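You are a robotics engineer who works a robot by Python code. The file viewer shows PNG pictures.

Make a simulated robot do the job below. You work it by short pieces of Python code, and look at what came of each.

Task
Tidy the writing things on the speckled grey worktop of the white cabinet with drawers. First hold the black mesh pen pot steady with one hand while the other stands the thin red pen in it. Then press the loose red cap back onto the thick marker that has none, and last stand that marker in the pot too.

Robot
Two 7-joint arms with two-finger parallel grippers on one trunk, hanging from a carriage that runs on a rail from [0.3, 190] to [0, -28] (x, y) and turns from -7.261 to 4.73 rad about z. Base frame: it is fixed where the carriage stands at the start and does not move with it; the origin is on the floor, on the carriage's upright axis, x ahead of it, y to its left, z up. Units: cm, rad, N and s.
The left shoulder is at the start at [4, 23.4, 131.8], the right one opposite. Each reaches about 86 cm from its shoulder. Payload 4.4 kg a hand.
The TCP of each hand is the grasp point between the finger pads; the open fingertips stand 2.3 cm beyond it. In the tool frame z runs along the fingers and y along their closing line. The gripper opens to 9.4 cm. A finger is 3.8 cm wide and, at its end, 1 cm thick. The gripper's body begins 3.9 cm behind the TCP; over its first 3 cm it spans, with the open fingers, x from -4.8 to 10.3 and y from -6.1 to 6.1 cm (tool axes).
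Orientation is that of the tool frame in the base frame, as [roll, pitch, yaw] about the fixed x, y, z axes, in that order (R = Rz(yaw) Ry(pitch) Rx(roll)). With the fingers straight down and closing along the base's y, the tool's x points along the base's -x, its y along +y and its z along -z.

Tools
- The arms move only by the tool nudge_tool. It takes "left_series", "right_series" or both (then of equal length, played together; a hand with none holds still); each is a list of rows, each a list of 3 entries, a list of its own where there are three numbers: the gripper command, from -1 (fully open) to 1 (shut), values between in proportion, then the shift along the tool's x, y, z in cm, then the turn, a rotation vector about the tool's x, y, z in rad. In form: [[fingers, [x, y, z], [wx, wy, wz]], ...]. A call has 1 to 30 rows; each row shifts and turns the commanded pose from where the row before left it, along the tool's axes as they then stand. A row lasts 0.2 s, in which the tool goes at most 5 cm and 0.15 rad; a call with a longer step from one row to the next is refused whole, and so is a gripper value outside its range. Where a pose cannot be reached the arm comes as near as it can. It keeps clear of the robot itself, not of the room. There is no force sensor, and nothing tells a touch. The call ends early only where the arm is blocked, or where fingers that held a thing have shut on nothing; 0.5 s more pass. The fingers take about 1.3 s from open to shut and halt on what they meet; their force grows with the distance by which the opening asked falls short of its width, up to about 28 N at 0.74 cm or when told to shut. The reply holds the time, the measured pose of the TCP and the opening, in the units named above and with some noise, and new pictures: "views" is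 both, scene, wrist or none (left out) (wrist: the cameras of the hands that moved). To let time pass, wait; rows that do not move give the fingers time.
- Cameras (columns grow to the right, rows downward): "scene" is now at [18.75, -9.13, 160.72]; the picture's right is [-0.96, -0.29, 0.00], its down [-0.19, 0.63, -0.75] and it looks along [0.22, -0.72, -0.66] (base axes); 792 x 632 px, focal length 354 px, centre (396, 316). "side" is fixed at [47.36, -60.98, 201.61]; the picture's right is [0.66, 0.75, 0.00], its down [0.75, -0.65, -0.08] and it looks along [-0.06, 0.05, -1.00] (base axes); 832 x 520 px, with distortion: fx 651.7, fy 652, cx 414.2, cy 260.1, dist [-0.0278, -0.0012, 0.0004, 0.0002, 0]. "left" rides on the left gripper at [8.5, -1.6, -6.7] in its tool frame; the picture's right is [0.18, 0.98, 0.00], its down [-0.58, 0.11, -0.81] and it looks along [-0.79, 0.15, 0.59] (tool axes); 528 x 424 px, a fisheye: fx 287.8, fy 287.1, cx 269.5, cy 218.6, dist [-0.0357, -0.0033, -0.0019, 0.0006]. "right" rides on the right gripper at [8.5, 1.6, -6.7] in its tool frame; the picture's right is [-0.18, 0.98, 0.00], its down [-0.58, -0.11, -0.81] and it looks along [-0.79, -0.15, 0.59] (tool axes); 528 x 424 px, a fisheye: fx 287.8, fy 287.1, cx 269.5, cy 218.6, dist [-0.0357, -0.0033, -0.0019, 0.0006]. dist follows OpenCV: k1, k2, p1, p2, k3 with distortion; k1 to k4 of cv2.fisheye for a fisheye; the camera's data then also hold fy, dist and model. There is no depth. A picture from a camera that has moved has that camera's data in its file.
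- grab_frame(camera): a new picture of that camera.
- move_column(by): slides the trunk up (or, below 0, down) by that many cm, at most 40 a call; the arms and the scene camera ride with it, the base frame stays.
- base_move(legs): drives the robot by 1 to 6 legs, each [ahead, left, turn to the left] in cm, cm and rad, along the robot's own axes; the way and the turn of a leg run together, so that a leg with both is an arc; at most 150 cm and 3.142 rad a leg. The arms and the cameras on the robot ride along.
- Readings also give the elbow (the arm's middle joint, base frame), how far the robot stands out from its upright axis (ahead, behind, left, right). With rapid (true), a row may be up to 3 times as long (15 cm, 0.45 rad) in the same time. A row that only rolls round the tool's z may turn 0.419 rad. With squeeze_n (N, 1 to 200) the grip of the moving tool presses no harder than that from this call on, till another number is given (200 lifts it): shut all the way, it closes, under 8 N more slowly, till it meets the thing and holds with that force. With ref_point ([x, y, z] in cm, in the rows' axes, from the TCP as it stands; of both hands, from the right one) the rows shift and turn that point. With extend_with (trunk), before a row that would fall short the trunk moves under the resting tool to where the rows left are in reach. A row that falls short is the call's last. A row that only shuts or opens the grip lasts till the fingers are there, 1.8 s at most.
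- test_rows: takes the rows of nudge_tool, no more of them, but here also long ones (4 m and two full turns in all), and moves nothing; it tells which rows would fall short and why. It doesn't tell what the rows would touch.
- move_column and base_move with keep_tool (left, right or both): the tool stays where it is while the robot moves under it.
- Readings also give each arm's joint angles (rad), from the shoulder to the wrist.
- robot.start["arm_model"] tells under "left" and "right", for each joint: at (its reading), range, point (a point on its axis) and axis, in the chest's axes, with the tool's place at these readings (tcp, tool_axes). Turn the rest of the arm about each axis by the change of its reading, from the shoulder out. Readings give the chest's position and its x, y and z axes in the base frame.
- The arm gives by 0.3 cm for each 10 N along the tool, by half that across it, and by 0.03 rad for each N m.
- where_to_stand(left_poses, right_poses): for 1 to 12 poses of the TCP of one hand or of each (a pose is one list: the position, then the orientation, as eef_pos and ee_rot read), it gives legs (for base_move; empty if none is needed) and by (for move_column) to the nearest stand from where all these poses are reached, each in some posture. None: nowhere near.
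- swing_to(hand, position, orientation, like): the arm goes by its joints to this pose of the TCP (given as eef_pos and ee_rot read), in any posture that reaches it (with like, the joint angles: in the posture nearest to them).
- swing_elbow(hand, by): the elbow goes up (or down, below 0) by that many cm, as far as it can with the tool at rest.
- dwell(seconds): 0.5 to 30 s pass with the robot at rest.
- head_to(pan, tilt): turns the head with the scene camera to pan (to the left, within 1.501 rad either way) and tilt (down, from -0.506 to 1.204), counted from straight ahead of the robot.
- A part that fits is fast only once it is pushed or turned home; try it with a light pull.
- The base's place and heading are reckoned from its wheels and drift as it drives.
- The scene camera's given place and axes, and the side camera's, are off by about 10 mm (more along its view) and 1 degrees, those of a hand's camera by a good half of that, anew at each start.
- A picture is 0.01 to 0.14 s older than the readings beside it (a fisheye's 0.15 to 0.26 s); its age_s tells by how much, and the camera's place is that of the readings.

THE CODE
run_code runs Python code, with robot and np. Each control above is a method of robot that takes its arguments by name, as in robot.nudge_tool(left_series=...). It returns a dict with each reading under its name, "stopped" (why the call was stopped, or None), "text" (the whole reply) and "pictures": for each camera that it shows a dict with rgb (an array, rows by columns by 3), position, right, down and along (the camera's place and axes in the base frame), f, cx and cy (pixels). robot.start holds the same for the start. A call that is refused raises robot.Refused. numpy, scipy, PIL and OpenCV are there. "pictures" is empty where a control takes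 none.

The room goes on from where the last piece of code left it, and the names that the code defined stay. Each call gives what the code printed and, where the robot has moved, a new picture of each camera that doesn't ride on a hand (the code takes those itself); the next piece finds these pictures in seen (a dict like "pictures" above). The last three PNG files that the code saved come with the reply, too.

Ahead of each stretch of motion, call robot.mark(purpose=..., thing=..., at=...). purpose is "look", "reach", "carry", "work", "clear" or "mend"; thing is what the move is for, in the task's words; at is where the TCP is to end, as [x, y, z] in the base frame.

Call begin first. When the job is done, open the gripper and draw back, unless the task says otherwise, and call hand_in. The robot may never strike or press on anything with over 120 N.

Request:
begin()

```text
The code runs in /workdir/runs/start0.
t: 0.0
left_eef_pos: [44.71, -3.78, 122.18]
left_ee_rot: [-3.141, 0.0, -3.14]
left_width: 9.41
left_joint angles: [1.48, 0.185, -1.279, 1.765, 1.534, -1.857, 1.562]
left_elbow: [41.53, 27.35, 129.24]
right_eef_pos: [33.42, -38.33, 129.6]
right_ee_rot: [-3.14, -0.002, -3.14]
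right_width: 9.41
right_joint angles: [0.03, 2.023, 0.175, 2.255, 2.049, -1.438, 0.684]
right_elbow: [6.8, -56.86, 149.05]
trunk travel left (down, up): [-45.5, 31.5]
robot x, y, heading: [-0.13, 0.0, 0.001]
stands out: [49.9, 9.4, 33.6, 65.3]
chest position: [-0.01, -0.04, 131.8]
chest axes: [[1.0, 0.0, 0.0], [0.0, 1.0, 0.0], [0.0, 0.0, 1.0]]
head pan, tilt: [-1.278, 0.723]
at 0 s; pictures: scene, side
```

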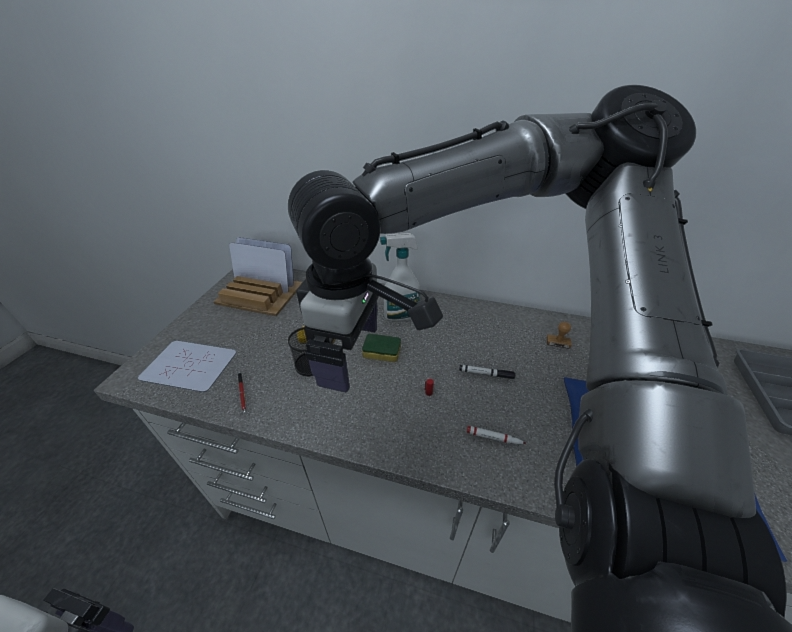

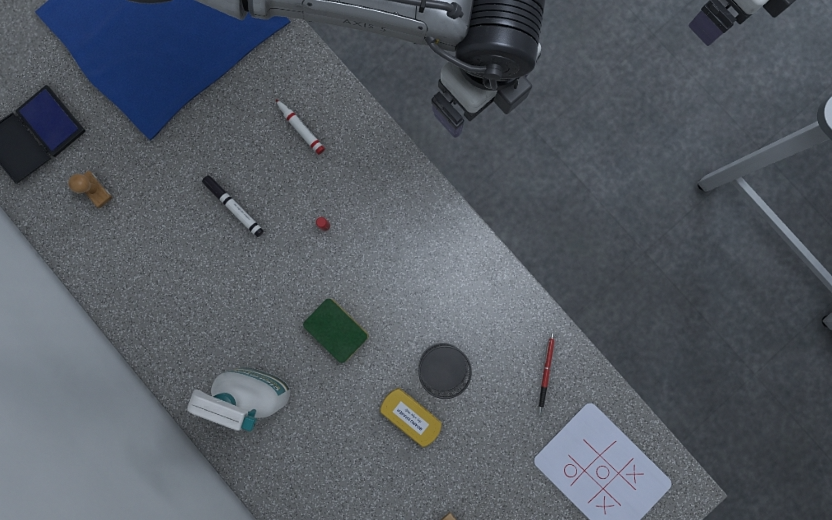

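```python
s=robot.start
for k,v in s.items():
    if k!='pictures': print(k, v)
for k,v in s['pictures'].items():
    print(k,{a:b for a,b in v.items() if a!='rgb'})
from PIL import Image
import cv2
print([m for m in dir(robot) if not m.startswith('_')])
```

```text
stopped None
text t: 0.0
left_eef_pos: [44.71, -3.78, 122.18]
left_ee_rot: [-3.141, 0.0, -3.14]
left_width: 9.41
left_joint angles: [1.48, 0.185, -1.279, 1.765, 1.534, -1.857, 1.562]
left_elbow: [41.53, 27.35, 129.24]
right_eef_pos: [33.42, -38.33, 129.6]
right_ee_rot: [-3.14, -0.002, -3.14]
right_width: 9.41
right_joint angles: [0.03, 2.023, 0.175, 2.255, 2.049, -1.438, 0.684]
right_elbow: [6.8, -56.86, 149.05]
trunk travel left (down, up): [-45.5, 31.5]
robot x, y, heading: [-0.13, 0.0, 0.001]
stands out: [49.9, 9.4, 33.6, 65.3]
chest position: [-0.01, -0.04, 131.8]
chest axes: [[1.0, 0.0, 0.0], [0.0, 1.0, 0.0], [0.0, 0.0, 1.0]]
head pan, tilt: [-1.278, 0.723]
t 0.0
left_eef_pos [44.71, -3.78, 122.18]
left_ee_rot [-3.141, 0.0, -3.14]
left_width 9.41
left_joint angles [1.48, 0.185, -1.279, 1.765, 1.534, -1.857, 1.562]
left_elbow [41.53, 27.35, 129.24]
right_eef_pos [33.42, -38.33, 129.6]
right_ee_rot [-3.14, -0.002, -3.14]
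right_width 9.41
right_joint angles [0.03, 2.023, 0.175, 2.255, 2.049, -1.438, 0.684]
right_elbow [6.8, -56.86, 149.05]
trunk travel left (down, up) [-45.5, 31.5]
robot x, y, heading [-0.13, 0.0, 0.001]
stands out [49.9, 9.4, 33.6, 65.3]
chest position [-0.01, -0.04, 131.8]
chest axes [[1.0, 0.0, 0.0], [0.0, 1.0, 0.0], [0.0, 0.0, 1.0]]
head pan, tilt [-1.278, 0.723]
arm_model {'left': {'at': [1.48091, 0.1857, -1.27985, 1.76453, 1.53467, -1.85668, 1.5619], 'range': [[-1.15192, 2.96706], [-0.40143, 2.56563], [-2.56563, 2.56563], [0.03491, 2.51327], [-2.86234, 2.86234], [-2.00713, 2.00713], [-3.00197, 3.00197]], 'point': [[4.0, 16.14, 0.0], [4.0, 23.43, 0.0], [15.0, 25.51, -0.99], [41.29, 27.41, -2.46], [44.52, 17.41, 0.37], [44.73, -3.82, 6.6], [44.73, -3.82, 1.1]], 'axis': [[0.0, -1.0, 0.0], [0.0898, 0.0, 0.996], [-0.9788, -0.1847, 0.0882], [-0.0333, -0.2819, -0.9589], [-0.0098, 0.9595, -0.2817], [-0.9999, -0.0102, 0.0], [0.0, -0.0003, 1.0]], 'slides': [False, False, False, False, False, False, False], 'tcp': [44.73, -3.82, -9.6], 'tool_axes': [[-1.0, -0.0013, 0.0], [-0.0013, 1.0, 0.0003], [0.0, 0.0003, -1.0]]}, 'right': {'at': [0.02967, 2.02336, 0.17418, 2.25462, 2.04902, -1.43763, 0.6833], 'range': [[-1.15192, 2.96706], [-0.40143, 2.56563], [-2.56563, 2.56563], [0.03491, 2.51327], [-2.86234, 2.86234], [-2.00713, 2.00713], [-3.00197, 3.00197]], 'point': [[4.0, -16.14, 0.0], [4.0, -23.44, 0.0], [3.85, -33.54, 4.91], [6.58, -56.88, 16.95], [16.48, -52.38, 16.99], [33.47, -38.5, 14.05], [33.47, -38.5, 8.55]], 'axis': [[0.0, -1.0, 0.0], [-0.9996, 0.0, -0.0297], [-0.013, -0.8994, 0.437], [-0.1995, 0.4306, 0.8802], [0.7677, 0.6269, -0.1327], [0.6324, -0.7746, -0.0006], [-0.0002, 0.0005, -1.0]], 'slides': [False, False, False, False, False, False, False], 'tcp': [33.47, -38.49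, -2.15], 'tool_axes': [[-1.0, -0.0013, 0.0002], [-0.0013, 1.0, 0.0005], [-0.0002, 0.0005, -1.0]]}}
scene {'position': array([ 18.75,  -9.13, 160.72]), 'right': array([-0.9574, -0.2887,  0.    ]), 'down': array([-0.1909,  0.6331, -0.7502]), 'along': array([ 0.2166, -0.7182, -0.6612]), 'f': 353.9, 'cx': 396.0, 'cy': 316.0, 'age_s': 0.015}
right {'position': array([ 25.03, -36.82, 136.39]), 'right': array([0.1828, 0.9832, 0.0012]), 'down': array([ 0.581 , -0.1091,  0.8066]), 'along': array([ 0.7931, -0.1467, -0.5912]), 'f': 287.8, 'cx': 269.5, 'cy': 218.6, 'fy': 287.1, 'dist': array([-0.0357, -0.0033, -0.0019,  0.0006]), 'model': 'fisheye', 'age_s': 0.174}
left {'position': array([ 36.22,  -5.47, 128.98]), 'right': array([-1.864e-01,  9.825e-01,  2.000e-04]), 'down': array([0.581 , 0.1101, 0.8063]), 'along': array([ 0.7922,  0.1504, -0.5915]), 'f': 287.8, 'cx': 269.5, 'cy': 218.6, 'fy': 287.1, 'dist': array([-0.0357, -0.0033, -0.0019,  0.0006]), 'model': 'fisheye', 'age_s': 0.25}
side {'position': array([ 47.36, -60.98, 201.61]), 'right': array([0.6567, 0.7541, 0.    ]), 'down': array([ 0.7515, -0.6545, -0.0827]), 'along': array([-0.0624,  0.0543, -0.9966]), 'f': 651.7, 'cx': 414.2, 'cy': 260.1, 'fy': 652.0, 'dist': array([-0.0278, -0.0012,  0.0004,  0.0002,  0.    ]), 'model': 'radial', 'age_s': 0.044}
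['Refused', 'start']
at 0 s; pictures: none, as the robot has not moved
```

```python
from scipy.spatial.transform import Rotation as Rot
np.set_printoptions(precision=3,suppress=True,linewidth=160)
def ray(c,u,v):
    K=np.array([[c['f'],0,c['cx']],[0,c.get('fy',c['f']),c['cy']],[0,0,1.]])
    p=np.array([[[u,v]]],float)
    m=c.get('model')
    if m=='fisheye': q=cv2.fisheye.undistortPoints(p,K,np.array(c['dist'],float))[0,0]
    elif m=='radial': q=cv2.undistortPoints(p,K,np.array(c['dist'],float))[0,0]
    else: q=np.array([(u-c['cx'])/c['f'],(v-c['cy'])/c['f']])
    d=q[0]*np.array(c['right'])+q[1]*np.array(c['down'])+np.array(c['along'])
    return np.array(c['position'],float),d/np.linalg.norm(d)
def proj(c,P):
    P=np.atleast_2d(np.array(P,float))-np.array(c['position'])
    X=np.stack([P@np.array(c['right']),P@np.array(c['down']),P@np.array(c['along'])],1)
    K=np.array([[c['f'],0,c['cx']],[0,c.get('fy',c['f']),c['cy']],[0,0,1.]])
    m=c.get('model')
    if m=='fisheye':
        r=np.hypot(X[:,0],X[:,1]);th=np.arctan2(r,X[:,2]);k=c['dist']
        td=th*(1+k[0]*th**2+k[1]*th**4+k[2]*th**6+k[3]*th**8)
        return np.stack([K[0,0]*td*X[:,0]/r+K[0,2],K[1,1]*td*X[:,1]/r+K[1,2]],1)
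    d=np.array(c['dist'],float) if m=='radial' else np.zeros(5)
    return cv2.projectPoints(X,np.zeros(3),np.zeros(3),K,d)[0][:,0]
def onz(c,u,v,z):
    o,d=ray(c,u,v); return o+d*(z-o[2])/d[2]
def tri(obs):
    A=np.zeros((3,3));b=np.zeros(3);rs=[]
    for c,u,v in obs:
        o,d=ray(c,u,v);M=np.eye(3)-np.outer(d,d);A+=M;b+=M@o;rs.append((o,M))
    P=np.linalg.solve(A,b)
    return P,[round(float(np.linalg.norm(M@(P-o))),2) for o,M in rs]
def crop(c,x0,y0,x1,y1,k,name,gamma=1.0,grid=None):
    a=c['rgb'] if isinstance(c,dict) else c
    a=np.array(a)[y0:y1,x0:x1].astype(np.float32)
    a=(255*(a/255)**gamma)
    a=np.clip(cv2.resize(a,None,fx=k,fy=k,interpolation=cv2.INTER_CUBIC),0,255).astype(np.uint8)
    if grid:
        for x in range((x0+grid-1)//grid*grid,x1,grid):
            X=int((x-x0+.5)*k);cv2.line(a,(X,0),(X,8),(255,255,0),1);cv2.putText(a,str(x),(X-12,20),0,.35,(255,255,0),1)
        for y in range((y0+grid-1)//grid*grid,y1,grid):
            Y=int((y-y0+.5)*k);cv2.line(a,(0,Y),(8,Y),(255,255,0),1);cv2.putText(a,str(y),(10,Y+4),0,.35,(255,255,0),1)
    if name: Image.fromarray(a).save(name)
    return a
def avg(cam,n=6):
    fs=[robot.grab_frame(camera=cam)['pictures'][cam] for _ in range(n)]
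    c=dict(fs[-1]); c['rgb']=np.mean([f['rgb'] for f in fs],0)
    for k in ['position','right','down','along']: c[k]=np.mean([f[k] for f in fs],0)
    return c
P0=s['pictures']
sc0=avg('scene'); sd0=avg('side')
crop(sc0,200,300,560,480,4,'a.png',0.7,20)
crop(sd0,180,80,380,260,6,'b.png',0.8,20)
crop(sd0,390,310,590,440,7,'c.png',0.8,20)
```

```text
at 0 s; pictures: a.png, b.png, c.png
```

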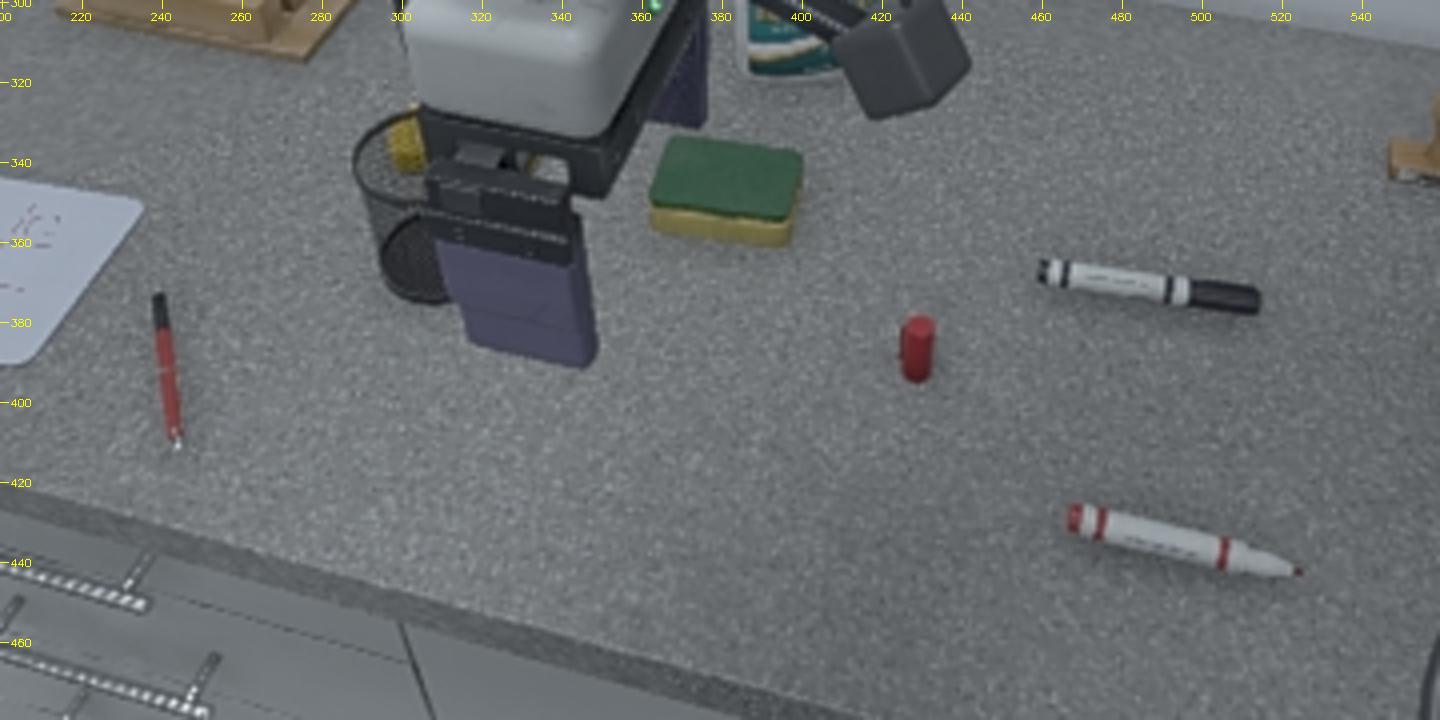

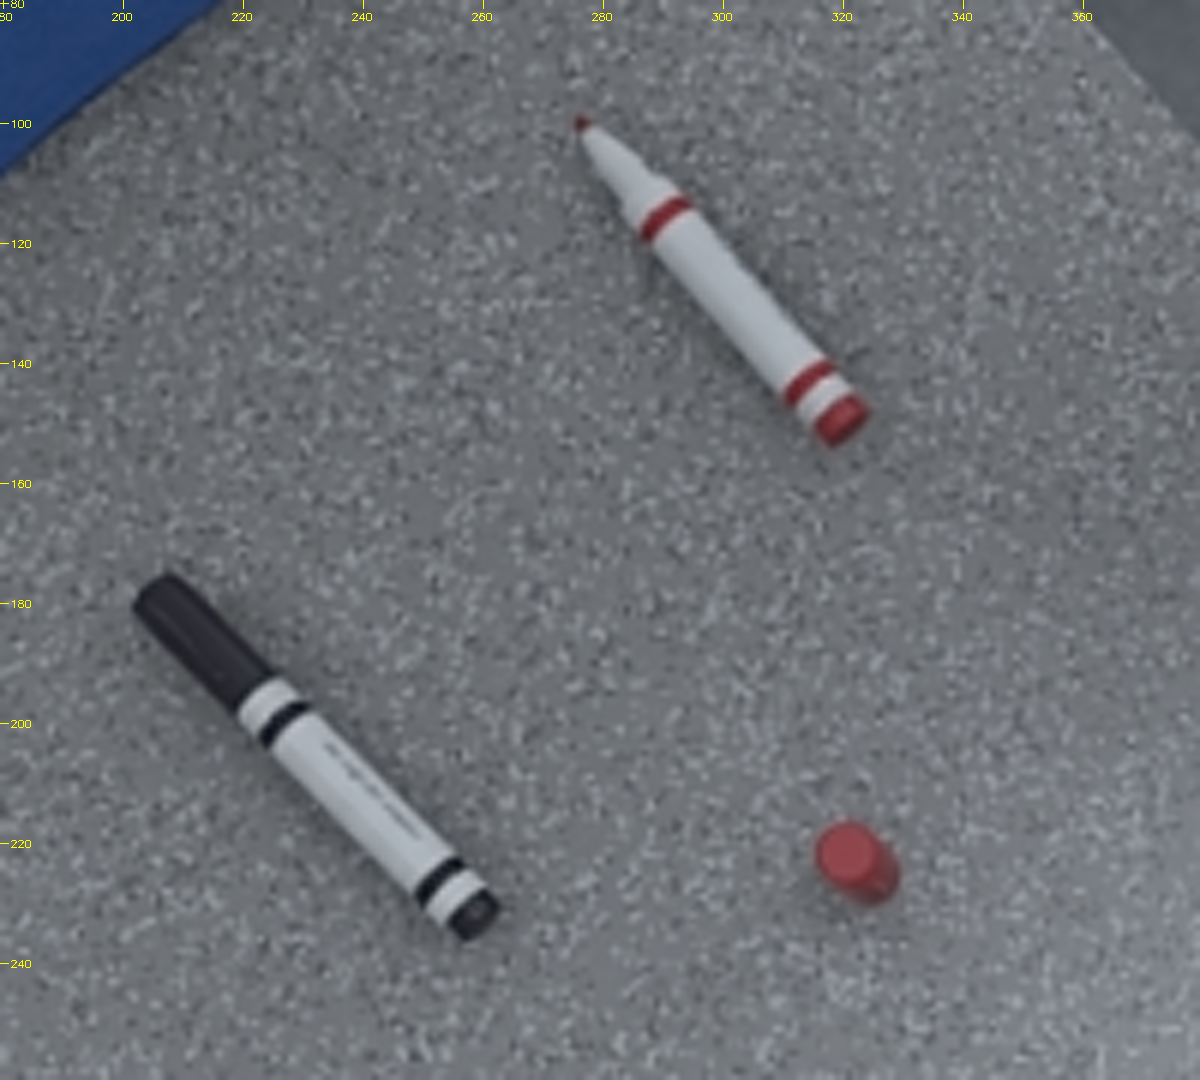

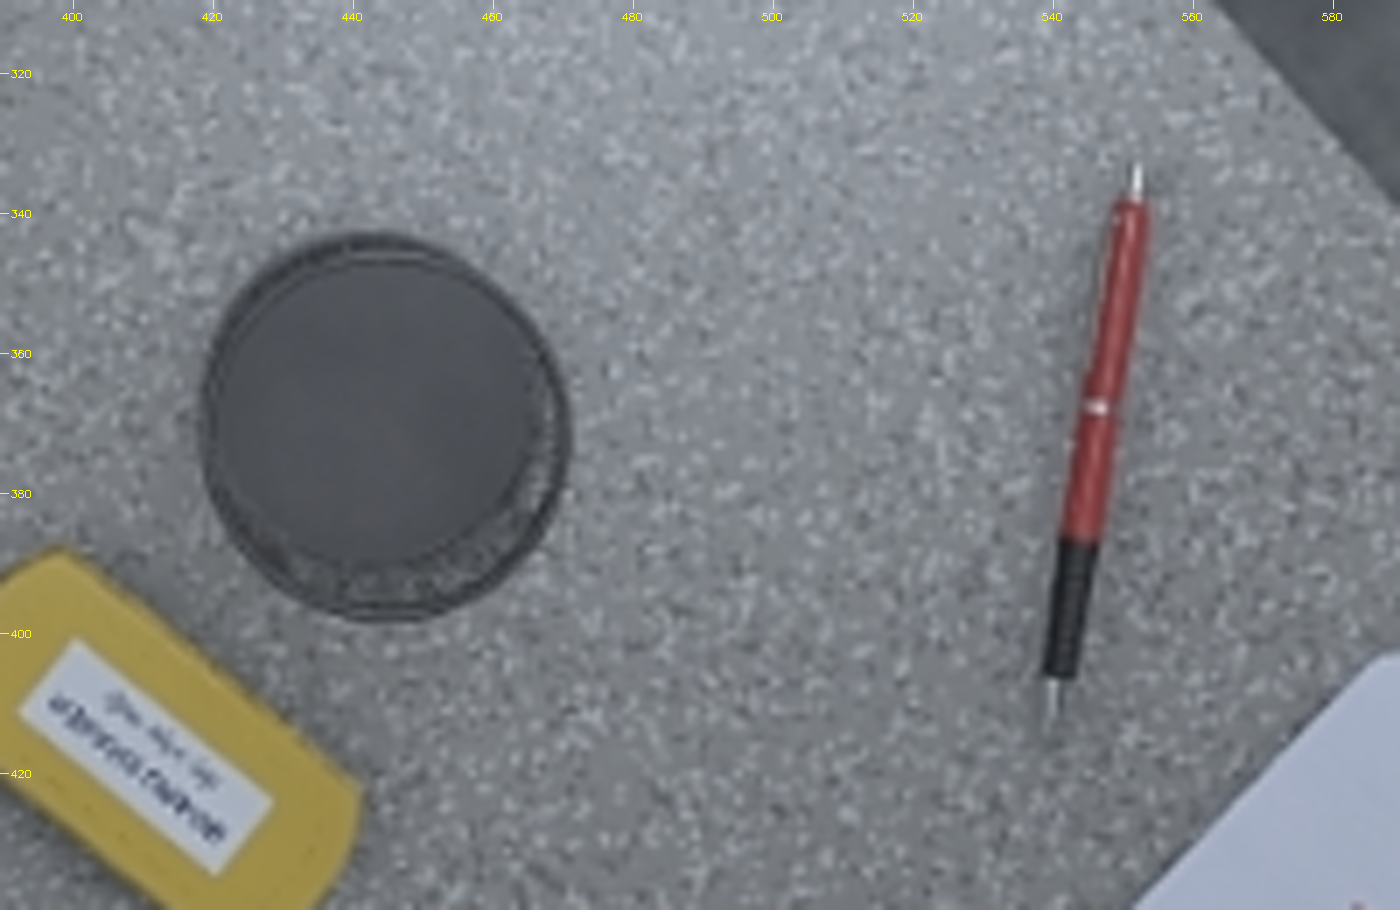

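```python
def A(x,y): return (200+x/4-.5,300+y/4-.5)
def B(x,y): return (180+x/6-.5,80+y/6-.5)
def C(x,y): return (390+x/7-.5,310+y/7-.5)
pairs={'mtip':(A(1300,572),B(581,122)),'mend':(A(1070,517),B(848,428)),'mring':(A(1223,553),B(665,219)),
'captop':(A(920,325),B(847,852)),'bend':(A(1040,271),B(480,922)),'bcap':(A(1259,299),B(152,590)),
'pclick':(A(178,448),C(1138,165)),'pgripend':(A(159,294),C(1058,678)),'pgrip':(A(163,330),C(1080,541))}
for k,(a,b) in pairs.items():
    print(k,*tri([(sc0,*a),(sd0,*b)]))
print('corner',*tri([(sc0,95,391),(sd0,727,495)]))
crop(P0['left'],0,0,528,424,2,'a.png',0.7)
crop(P0['right'],0,0,528,424,2,'b.png',0.7)
crop(sc0,0,0,792,632,2,'c.png',0.6)
```

```text
mtip [  3.384 -54.572  90.113] [0.23, 0.23]
mend [ 15.562 -54.506  89.879] [0.36, 0.36]
mring [  7.332 -54.559  90.115] [0.32, 0.32]
captop [ 25.933 -62.436  93.488] [0.54, 0.54]
bend [ 19.827 -71.8    89.939] [0.55, 0.55]
bcap [  6.293 -72.773  90.707] [0.45, 0.45]
pclick [ 65.995 -44.726  88.896] [0.76, 0.76]
pgripend [ 74.076 -54.469  88.778] [0.85, 0.85]
pgrip [ 71.898 -51.88   89.02 ] [0.83, 0.83]
corner [107.19  -40.052  86.769] [0.78, 0.78]
at 0 s; pictures: a.png, b.png, c.png
```

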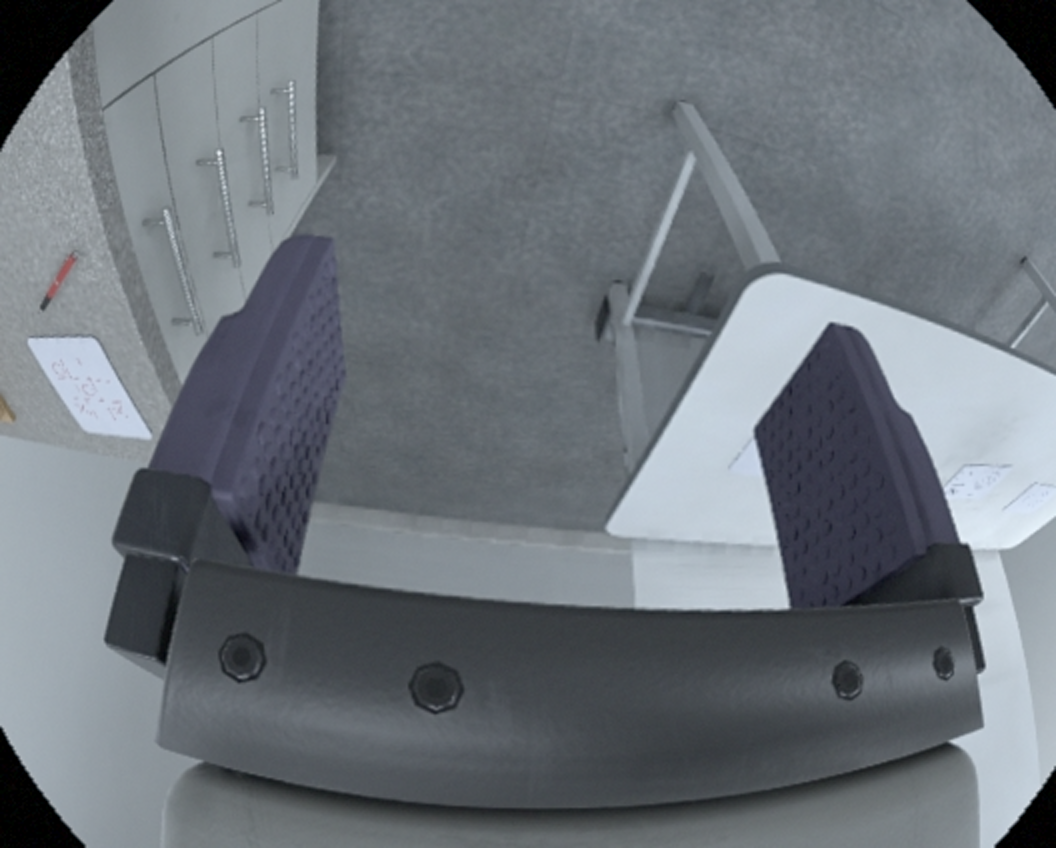

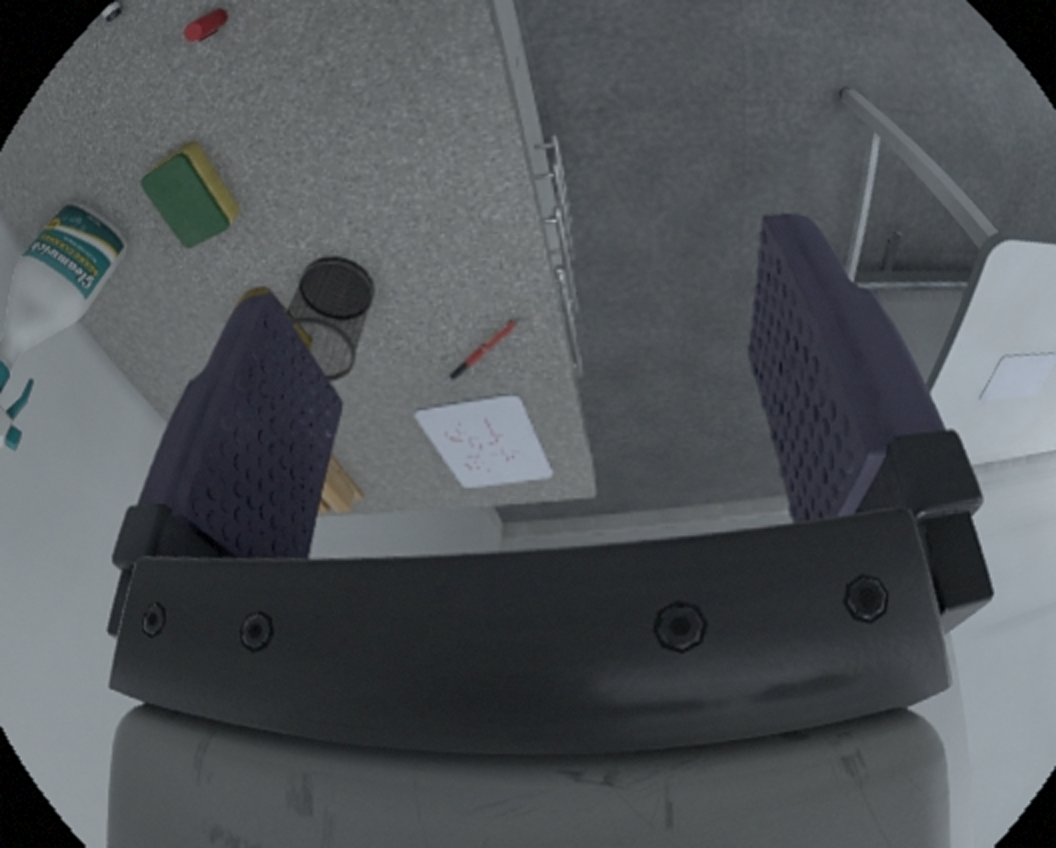

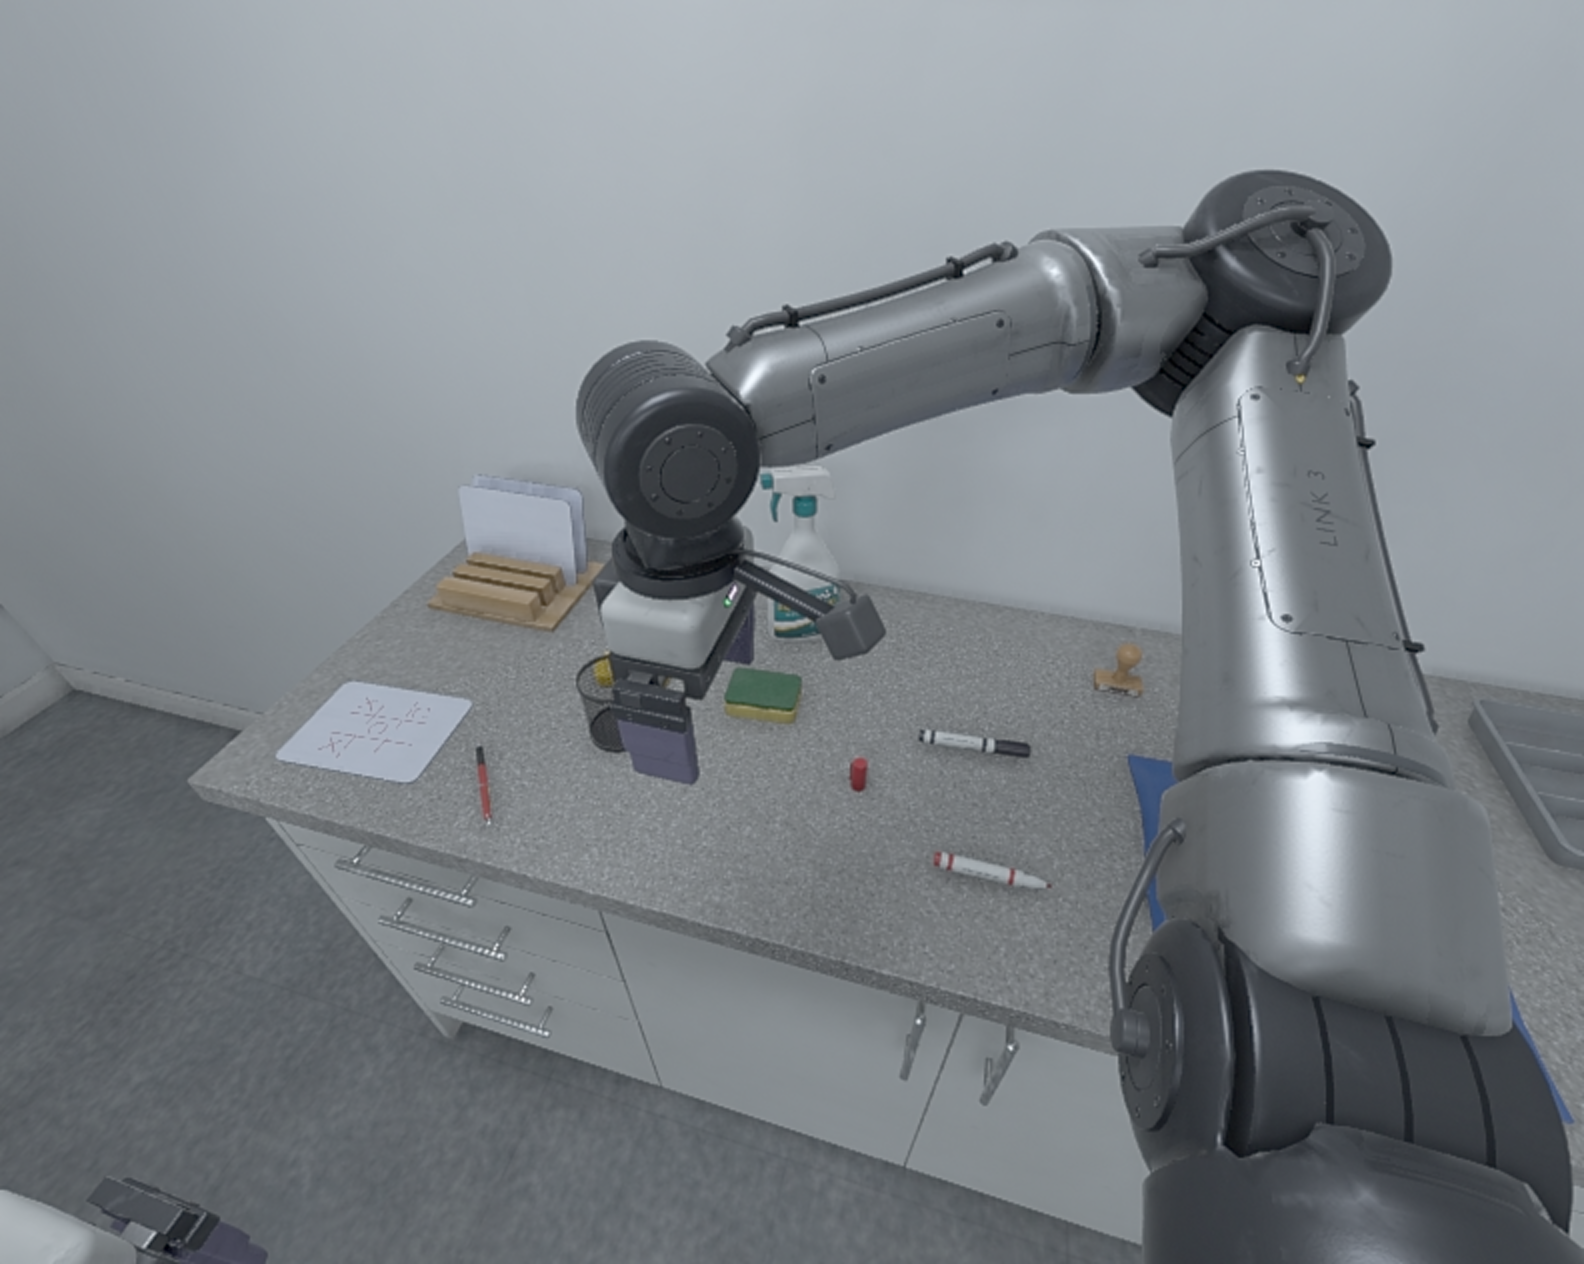

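```python
L0=avg('left',8); R0=avg('right',8)
for k,(u,v,z) in {'potrim':(444.3,370.2,99),'potbase':(442.8,368,89.2),'sponge1':(329,298,92),'sponge2':(368,335,92),'sponge3':(342,363,92),'sponge4':(303,324,92),'er1':(398,388,92),'er2':(441,423,92),'er3':(425,447,92),'er4':(380,410,92),'bottle':(252,393,95),'card1':(591,402,89),'card2':(533,461,89),'card3':(672,483,89),'edge1':(307,22,89),'edge2':(727,495,89),'wall':(255,519,89),'cloth':(151,139,89),'cloth2':(290,22,89)}.items():
    print(k,onz(sd0,u,v,z))
crop(R0,70,0,310,260,5,'a.png',0.7,20)
crop(L0,0,100,120,240,8,'b.png',0.9,20)
r=robot.grab_frame(camera='right');print(r['text'], r.keys())
```

```text
potrim [ 56.999 -63.157  99.   ]
potbase [ 57.471 -63.313  89.2  ]
sponge1 [ 35.911 -70.     92.   ]
sponge2 [ 44.896 -69.086  92.   ]
sponge3 [ 45.566 -75.388  92.   ]
sponge4 [ 36.357 -76.114  92.   ]
er1 [ 54.806 -71.041  92.   ]
er2 [ 63.81  -69.429  92.   ]
er3 [ 65.014 -73.997  92.   ]
er4 [ 55.571 -75.658  92.   ]
bottle [ 39.709 -89.139  95.   ]
card1 [ 78.472 -48.034  89.   ]
card2 [ 79.306 -62.093  89.   ]
card3 [ 97.675 -46.761  89.   ]
edge1 [ -4.713 -41.185  89.   ]
edge2 [105.409 -41.045  89.   ]
wall [  55.707 -103.901   89.   ]
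cloth [ -6.549 -75.873  89.   ]
cloth2 [ -6.733 -43.485  89.   ]
taken dict_keys(['stopped', 'text', 'taken', 'pictures'])
at 0 s; pictures: a.png, b.png
```

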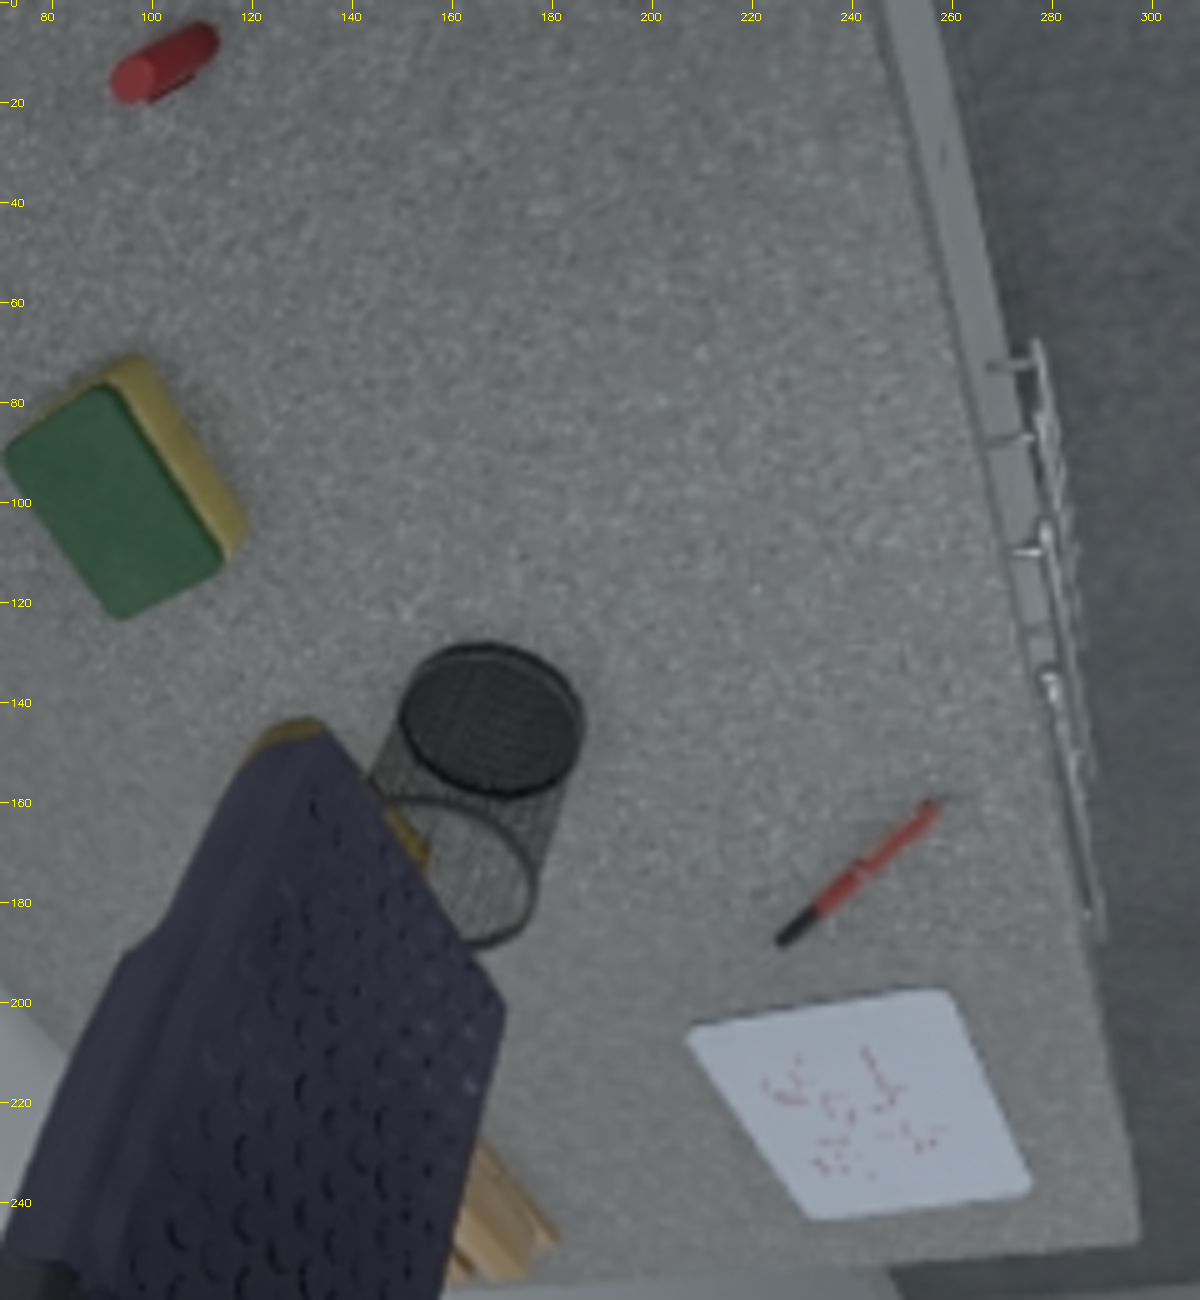

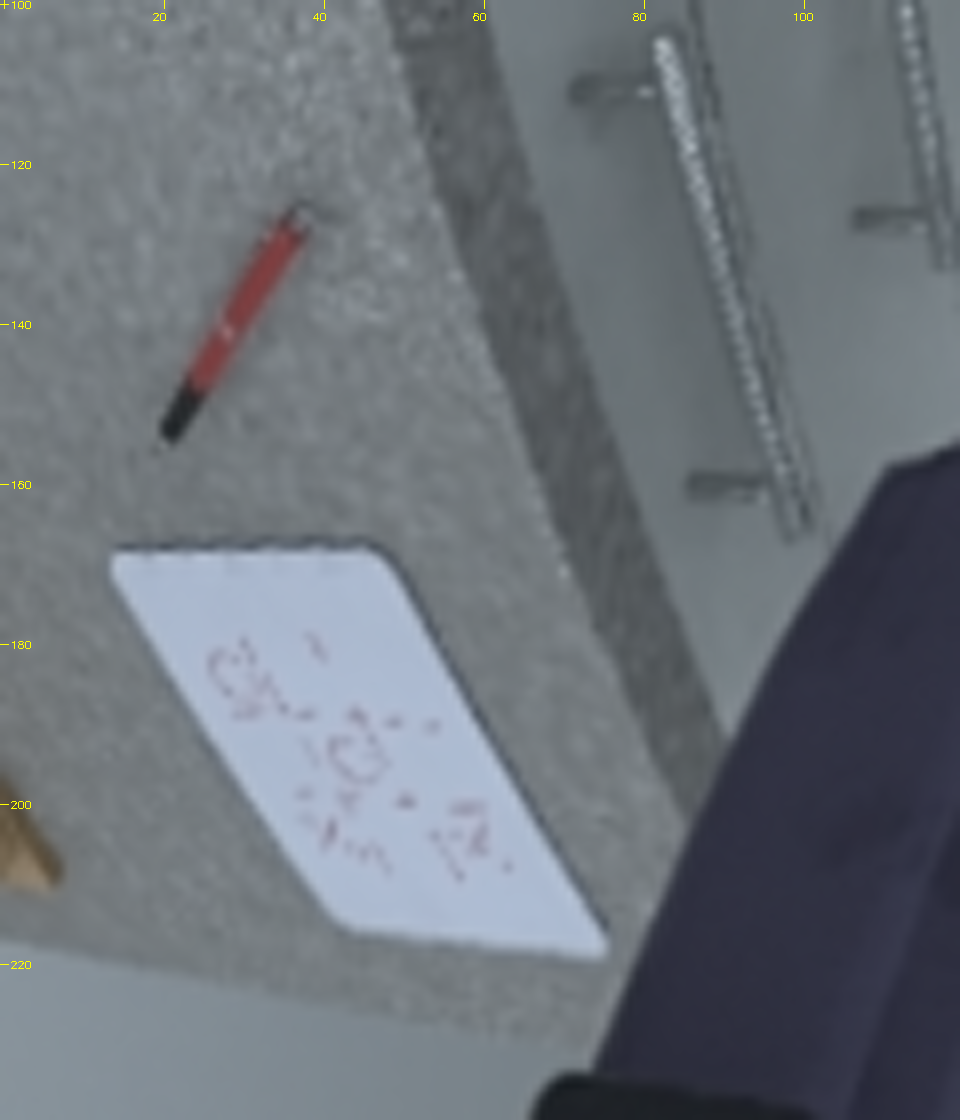

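```python
from scipy.optimize import least_squares
AM=s['arm_model']
def rv(a):
    t=np.linalg.norm(a)
    if t<1e-12: return np.eye(3)
    k=np.array(a)/t;K=np.array([[0,-k[2],k[1]],[k[2],0,-k[0]],[-k[1],k[0],0]])
    return np.eye(3)+np.sin(t)*K+(1-np.cos(t))*K@K
def unit(v): v=np.array(v,float); return v/np.linalg.norm(v)
MM={h:dict(at=np.array(AM[h]['at']),rg=np.array(AM[h]['range']),pt=np.array(AM[h]['point']),ax=np.array([unit(a) for a in AM[h]['axis']]),tcp=np.array(AM[h]['tcp']),R=Rot.from_matrix(np.array(AM[h]['tool_axes']).T).as_matrix()) for h in AM}
def fk(h,q,ch):
    m=MM[h];R=ch[1].copy();t=ch[0].copy();pts=[];axs=[]
    for i in range(7):
        p=R@m['pt'][i]+t;a=R@m['ax'][i];pts.append(p);axs.append(a)
        Q=rv(a*(q[i]-m['at'][i]));R=Q@R;t=Q@(t-p)+p
    return R@m['tcp']+t,R@m['R'],np.array(pts),np.array(axs)
def chest(y,hd,z): return (np.array([0,y,z],float),rv([0,0,hd]))
def ik(h,p,R,ch,q0,it=60,cen=0.0):
    m=MM[h];q=np.array(q0,float);lo=m['rg'][:,0]+.03;hi=m['rg'][:,1]-.03
    for k in range(it):
        P,Q,pts,axs=fk(h,q,ch)
        e=np.r_[(p-P)/30,Rot.from_matrix(R@Q.T).as_rotvec()]
        if np.linalg.norm(e)<3e-4 and (cen==0 or k>it//2): break
        J=np.r_[np.cross(axs,P-pts).T/30,axs.T]
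        free=np.ones(7)
        for _ in range(2):
            Jf=J*free
            Ji=Jf.T@np.linalg.inv(Jf@Jf.T+1e-3*np.eye(6));dq=Ji@e
            if cen and k<it//2:
                g=np.exp(-(q-lo)/.3)-np.exp(-(hi-q)/.3);dq+=(np.eye(7)-Ji@Jf)@g*cen*free
            bad=((q<=lo)&(dq<0))|((q>=hi)&(dq>0))
            if not bad.any(): break
            free[bad]=0
        n=np.abs(dq).max()
        if n>.4: dq*=.4/n
        q=np.clip(q+dq,lo,hi)
    P,Q,pts,axs=fk(h,q,ch)
    err=np.linalg.norm(p-P)+20*np.linalg.norm(Rot.from_matrix(R@Q.T).as_rotvec())
    return q,err,np.minimum(q-m['rg'][:,0],m['rg'][:,1]-q).min(),pts
def frame(z,xh):
    z=unit(z);x=np.array(xh,float);x=unit(x-z*(x@z));return np.stack([x,np.cross(z,x),z],1)
def dirv(az,dn): 
    az=np.radians(az);dn=np.radians(dn);return np.array([np.cos(az)*np.cos(dn),np.sin(az)*np.cos(dn),-np.sin(dn)])
UP=np.array([0,0,1.])
rng=np.random.default_rng(0)
def best(h,p,R,ch,n=10,zmin=104):
    m=MM[h];out=[]
    for i in range(n):
        q0=m['at'] if i==0 else rng.uniform(m['rg'][:,0],m['rg'][:,1])
        q,e,mg,pts=ik(h,np.array(p,float),R,ch,q0,50,.3)
        if e<.1 and pts[3][2]>zmin: out.append((round(mg,2),q.round(2),pts[3].round(0)))
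    out.sort(key=lambda o:-o[0]);return out
for h in MM:
    P,Q,pts,axs=fk(h,np.zeros(7),chest(0,0,0));print(h,P,'\n',Q,'\n',pts,'\n',axs)
pot=np.array([57,-63,89.]);pd=dirv(-50,0)
tg={
'R pot camup az0':('right',pot+[-1,0,7],frame(dirv(0,8),UP)),
'R pot camup az-20':('right',pot+[-1,0,7],frame(dirv(-20,8),UP)),
'L pen camdown':('left',[67,-46,91],frame(dirv(-50,55),-UP)),
'L pen camup':('left',[67,-46,91],frame(dirv(-50,50),UP)),
'L penpot camup':('left',pot+[0,0,14],frame(dirv(-90,40),UP)),
'L penpot camdown':('left',pot+[0,0,14],frame(dirv(-90,40),-UP)),
}
import time
for st in [(-28,-.6,131.8),(-20,-.8,131.8)]:
    print(st);t=time.time()
    for k,(h,p,R) in tg.items():
        o=best(h,p,R,chest(*st));print(' ',k,len(o),o[:2])
    print(time.time()-t)
```

```text
left [  3.994  23.426 -86.202] 
 [[-1.  0. -0.]
 [ 0.  1. -0.]
 [ 0. -0. -1.]] 
 [[  4.     16.14    0.   ]
 [  4.     23.43    0.   ]
 [  4.001  23.435 -11.239]
 [  7.126  23.436 -37.453]
 [  3.996  23.438 -47.876]
 [  3.993  23.43  -70.002]
 [  3.994  23.43  -75.502]] 
 [[ 0. -1.  0.]
 [ 1.  0. -0.]
 [-0. -0.  1.]
 [-0. -1.  0.]
 [ 0.  0.  1.]
 [-0. -1.  0.]
 [ 0.  0.  1.]]
right [  4.009 -23.432 -86.2  ] 
 [[-1.  0.  0.]
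 [ 0.  1. -0.]
 [-0. -0. -1.]] 
 [[  4.    -16.14    0.   ]
 [  4.    -23.44    0.   ]
 [  3.996 -23.441 -11.231]
 [  7.132 -23.442 -37.448]
 [  4.007 -23.44  -47.865]
 [  4.006 -23.433 -70.   ]
 [  4.006 -23.436 -75.5  ]] 
 [[ 0. -1.  0.]
 [-1.  0. -0.]
 [ 0.  0. -1.]
 [ 0. -1. -0.]
 [ 0.  0. -1.]
 [-0. -1. -0.]
 [ 0. -0. -1.]]
(-28, -0.6, 131.8)
  R pot camup az0 0 []
  R pot camup az-20 1 [(np.float64(0.58), array([ 0.85,  0.18, -1.41,  1.2 , -0.71, -0.78, -1.38]), array([ 12., -69., 108.]))]
  L pen camdown 5 [(np.float64(1.04), array([ 1.01,  0.64, -1.44,  1.31,  0.81, -0.73,  0.65]), array([ 50., -10., 115.])), (np.float64(0.84), array([ 0.61,  0.43, -0.65,  1.31,  0.56, -1.03,  0.19]), array([ 43., -12., 105.]))]
  L pen camup 4 [(np.float64(0.41), array([ 0.94,  0.65, -1.35,  1.34, -2.46,  0.69,  0.68]), array([ 49.,  -9., 114.])), (np.float64(0.39), array([ 0.88,  0.63, -1.24,  1.34, -2.47,  0.73,  0.61]), array([ 49.,  -9., 112.]))]
  L penpot camup 7 [(np.float64(0.83), array([ 1.28,  0.43, -1.63,  1.3 , -1.66,  0.47, -0.15]), array([ 52., -19., 122.])), (np.float64(0.78), array([ 1.37,  0.42, -1.78,  1.3 , -1.56,  0.37, -0.14]), array([ 52., -20., 124.]))]
  L penpot camdown 4 [(np.float64(0.83), array([ 1.16,  0.43, -1.41,  1.3 ,  1.36, -0.59, -0.19]), array([ 51., -19., 118.])), (np.float64(0.55), array([ 0.74,  0.14, -0.53,  1.3 ,  0.88, -1.11, -0.51]), array([ 41., -23., 106.]))]
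0.6775116920471191
(-20, -0.8, 131.8)
  R pot camup az0 4 [(np.float64(0.4), array([ 1.03, -0.  , -1.61,  0.71, -1.93, -0.28,  0.01]), array([ 11., -60., 113.])), (np.float64(0.29), array([ 0.77, -0.11, -0.76,  0.71,  2.17, -0.23,  1.38]), array([ 10., -54., 107.]))]
  R pot camup az-20 7 [(np.float64(0.36), array([ 1.04, -0.04, -1.7 ,  0.8 , -0.79, -0.56, -0.97]), array([ 12., -59., 113.])), (np.float64(0.36), array([ 1.04, -0.04, -1.69,  0.8 , -0.8 , -0.55, -0.97]), array([ 12., -59., 113.]))]
  L pen camdown 4 [(np.float64(1.12), array([ 1.  ,  0.72, -1.43,  1.31,  0.76, -0.75,  0.81]), array([ 54.,  -9., 116.])), (np.float64(0.63), array([ 1.29,  0.7 , -1.94,  1.31,  0.83, -0.57,  1.09]), array([ 56., -12., 122.]))]
  L pen camup 5 [(np.float64(0.89), array([ 1.12,  0.74, -1.67,  1.34,  0.63, -0.62, -2.07]), array([ 55., -10., 119.])), (np.float64(0.65), array([ 0.87,  0.72, -1.24,  1.34,  0.61, -0.75, -2.35]), array([ 52.,  -8., 113.]))]
  L penpot camup 3 [(np.float64(0.91), array([ 1.18,  0.5 , -1.42,  1.24, -1.83,  0.55, -0.07]), array([ 53., -19., 119.])), (np.float64(0.68), array([ 0.83,  0.32, -0.68,  1.24, -2.19,  0.94, -0.33]), array([ 46., -20., 109.]))]
  L penpot camdown 5 [(np.float64(0.9), array([ 1.17,  0.5 , -1.39,  1.24,  1.3 , -0.56, -0.08]), array([ 53., -19., 119.])), (np.float64(0.89), array([ 1.1 ,  0.49, -1.27,  1.24,  1.25, -0.63, -0.11]), array([ 52., -18., 117.]))]
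0.6276724338531494
at 0 s; pictures: none, as the robot has not moved
```

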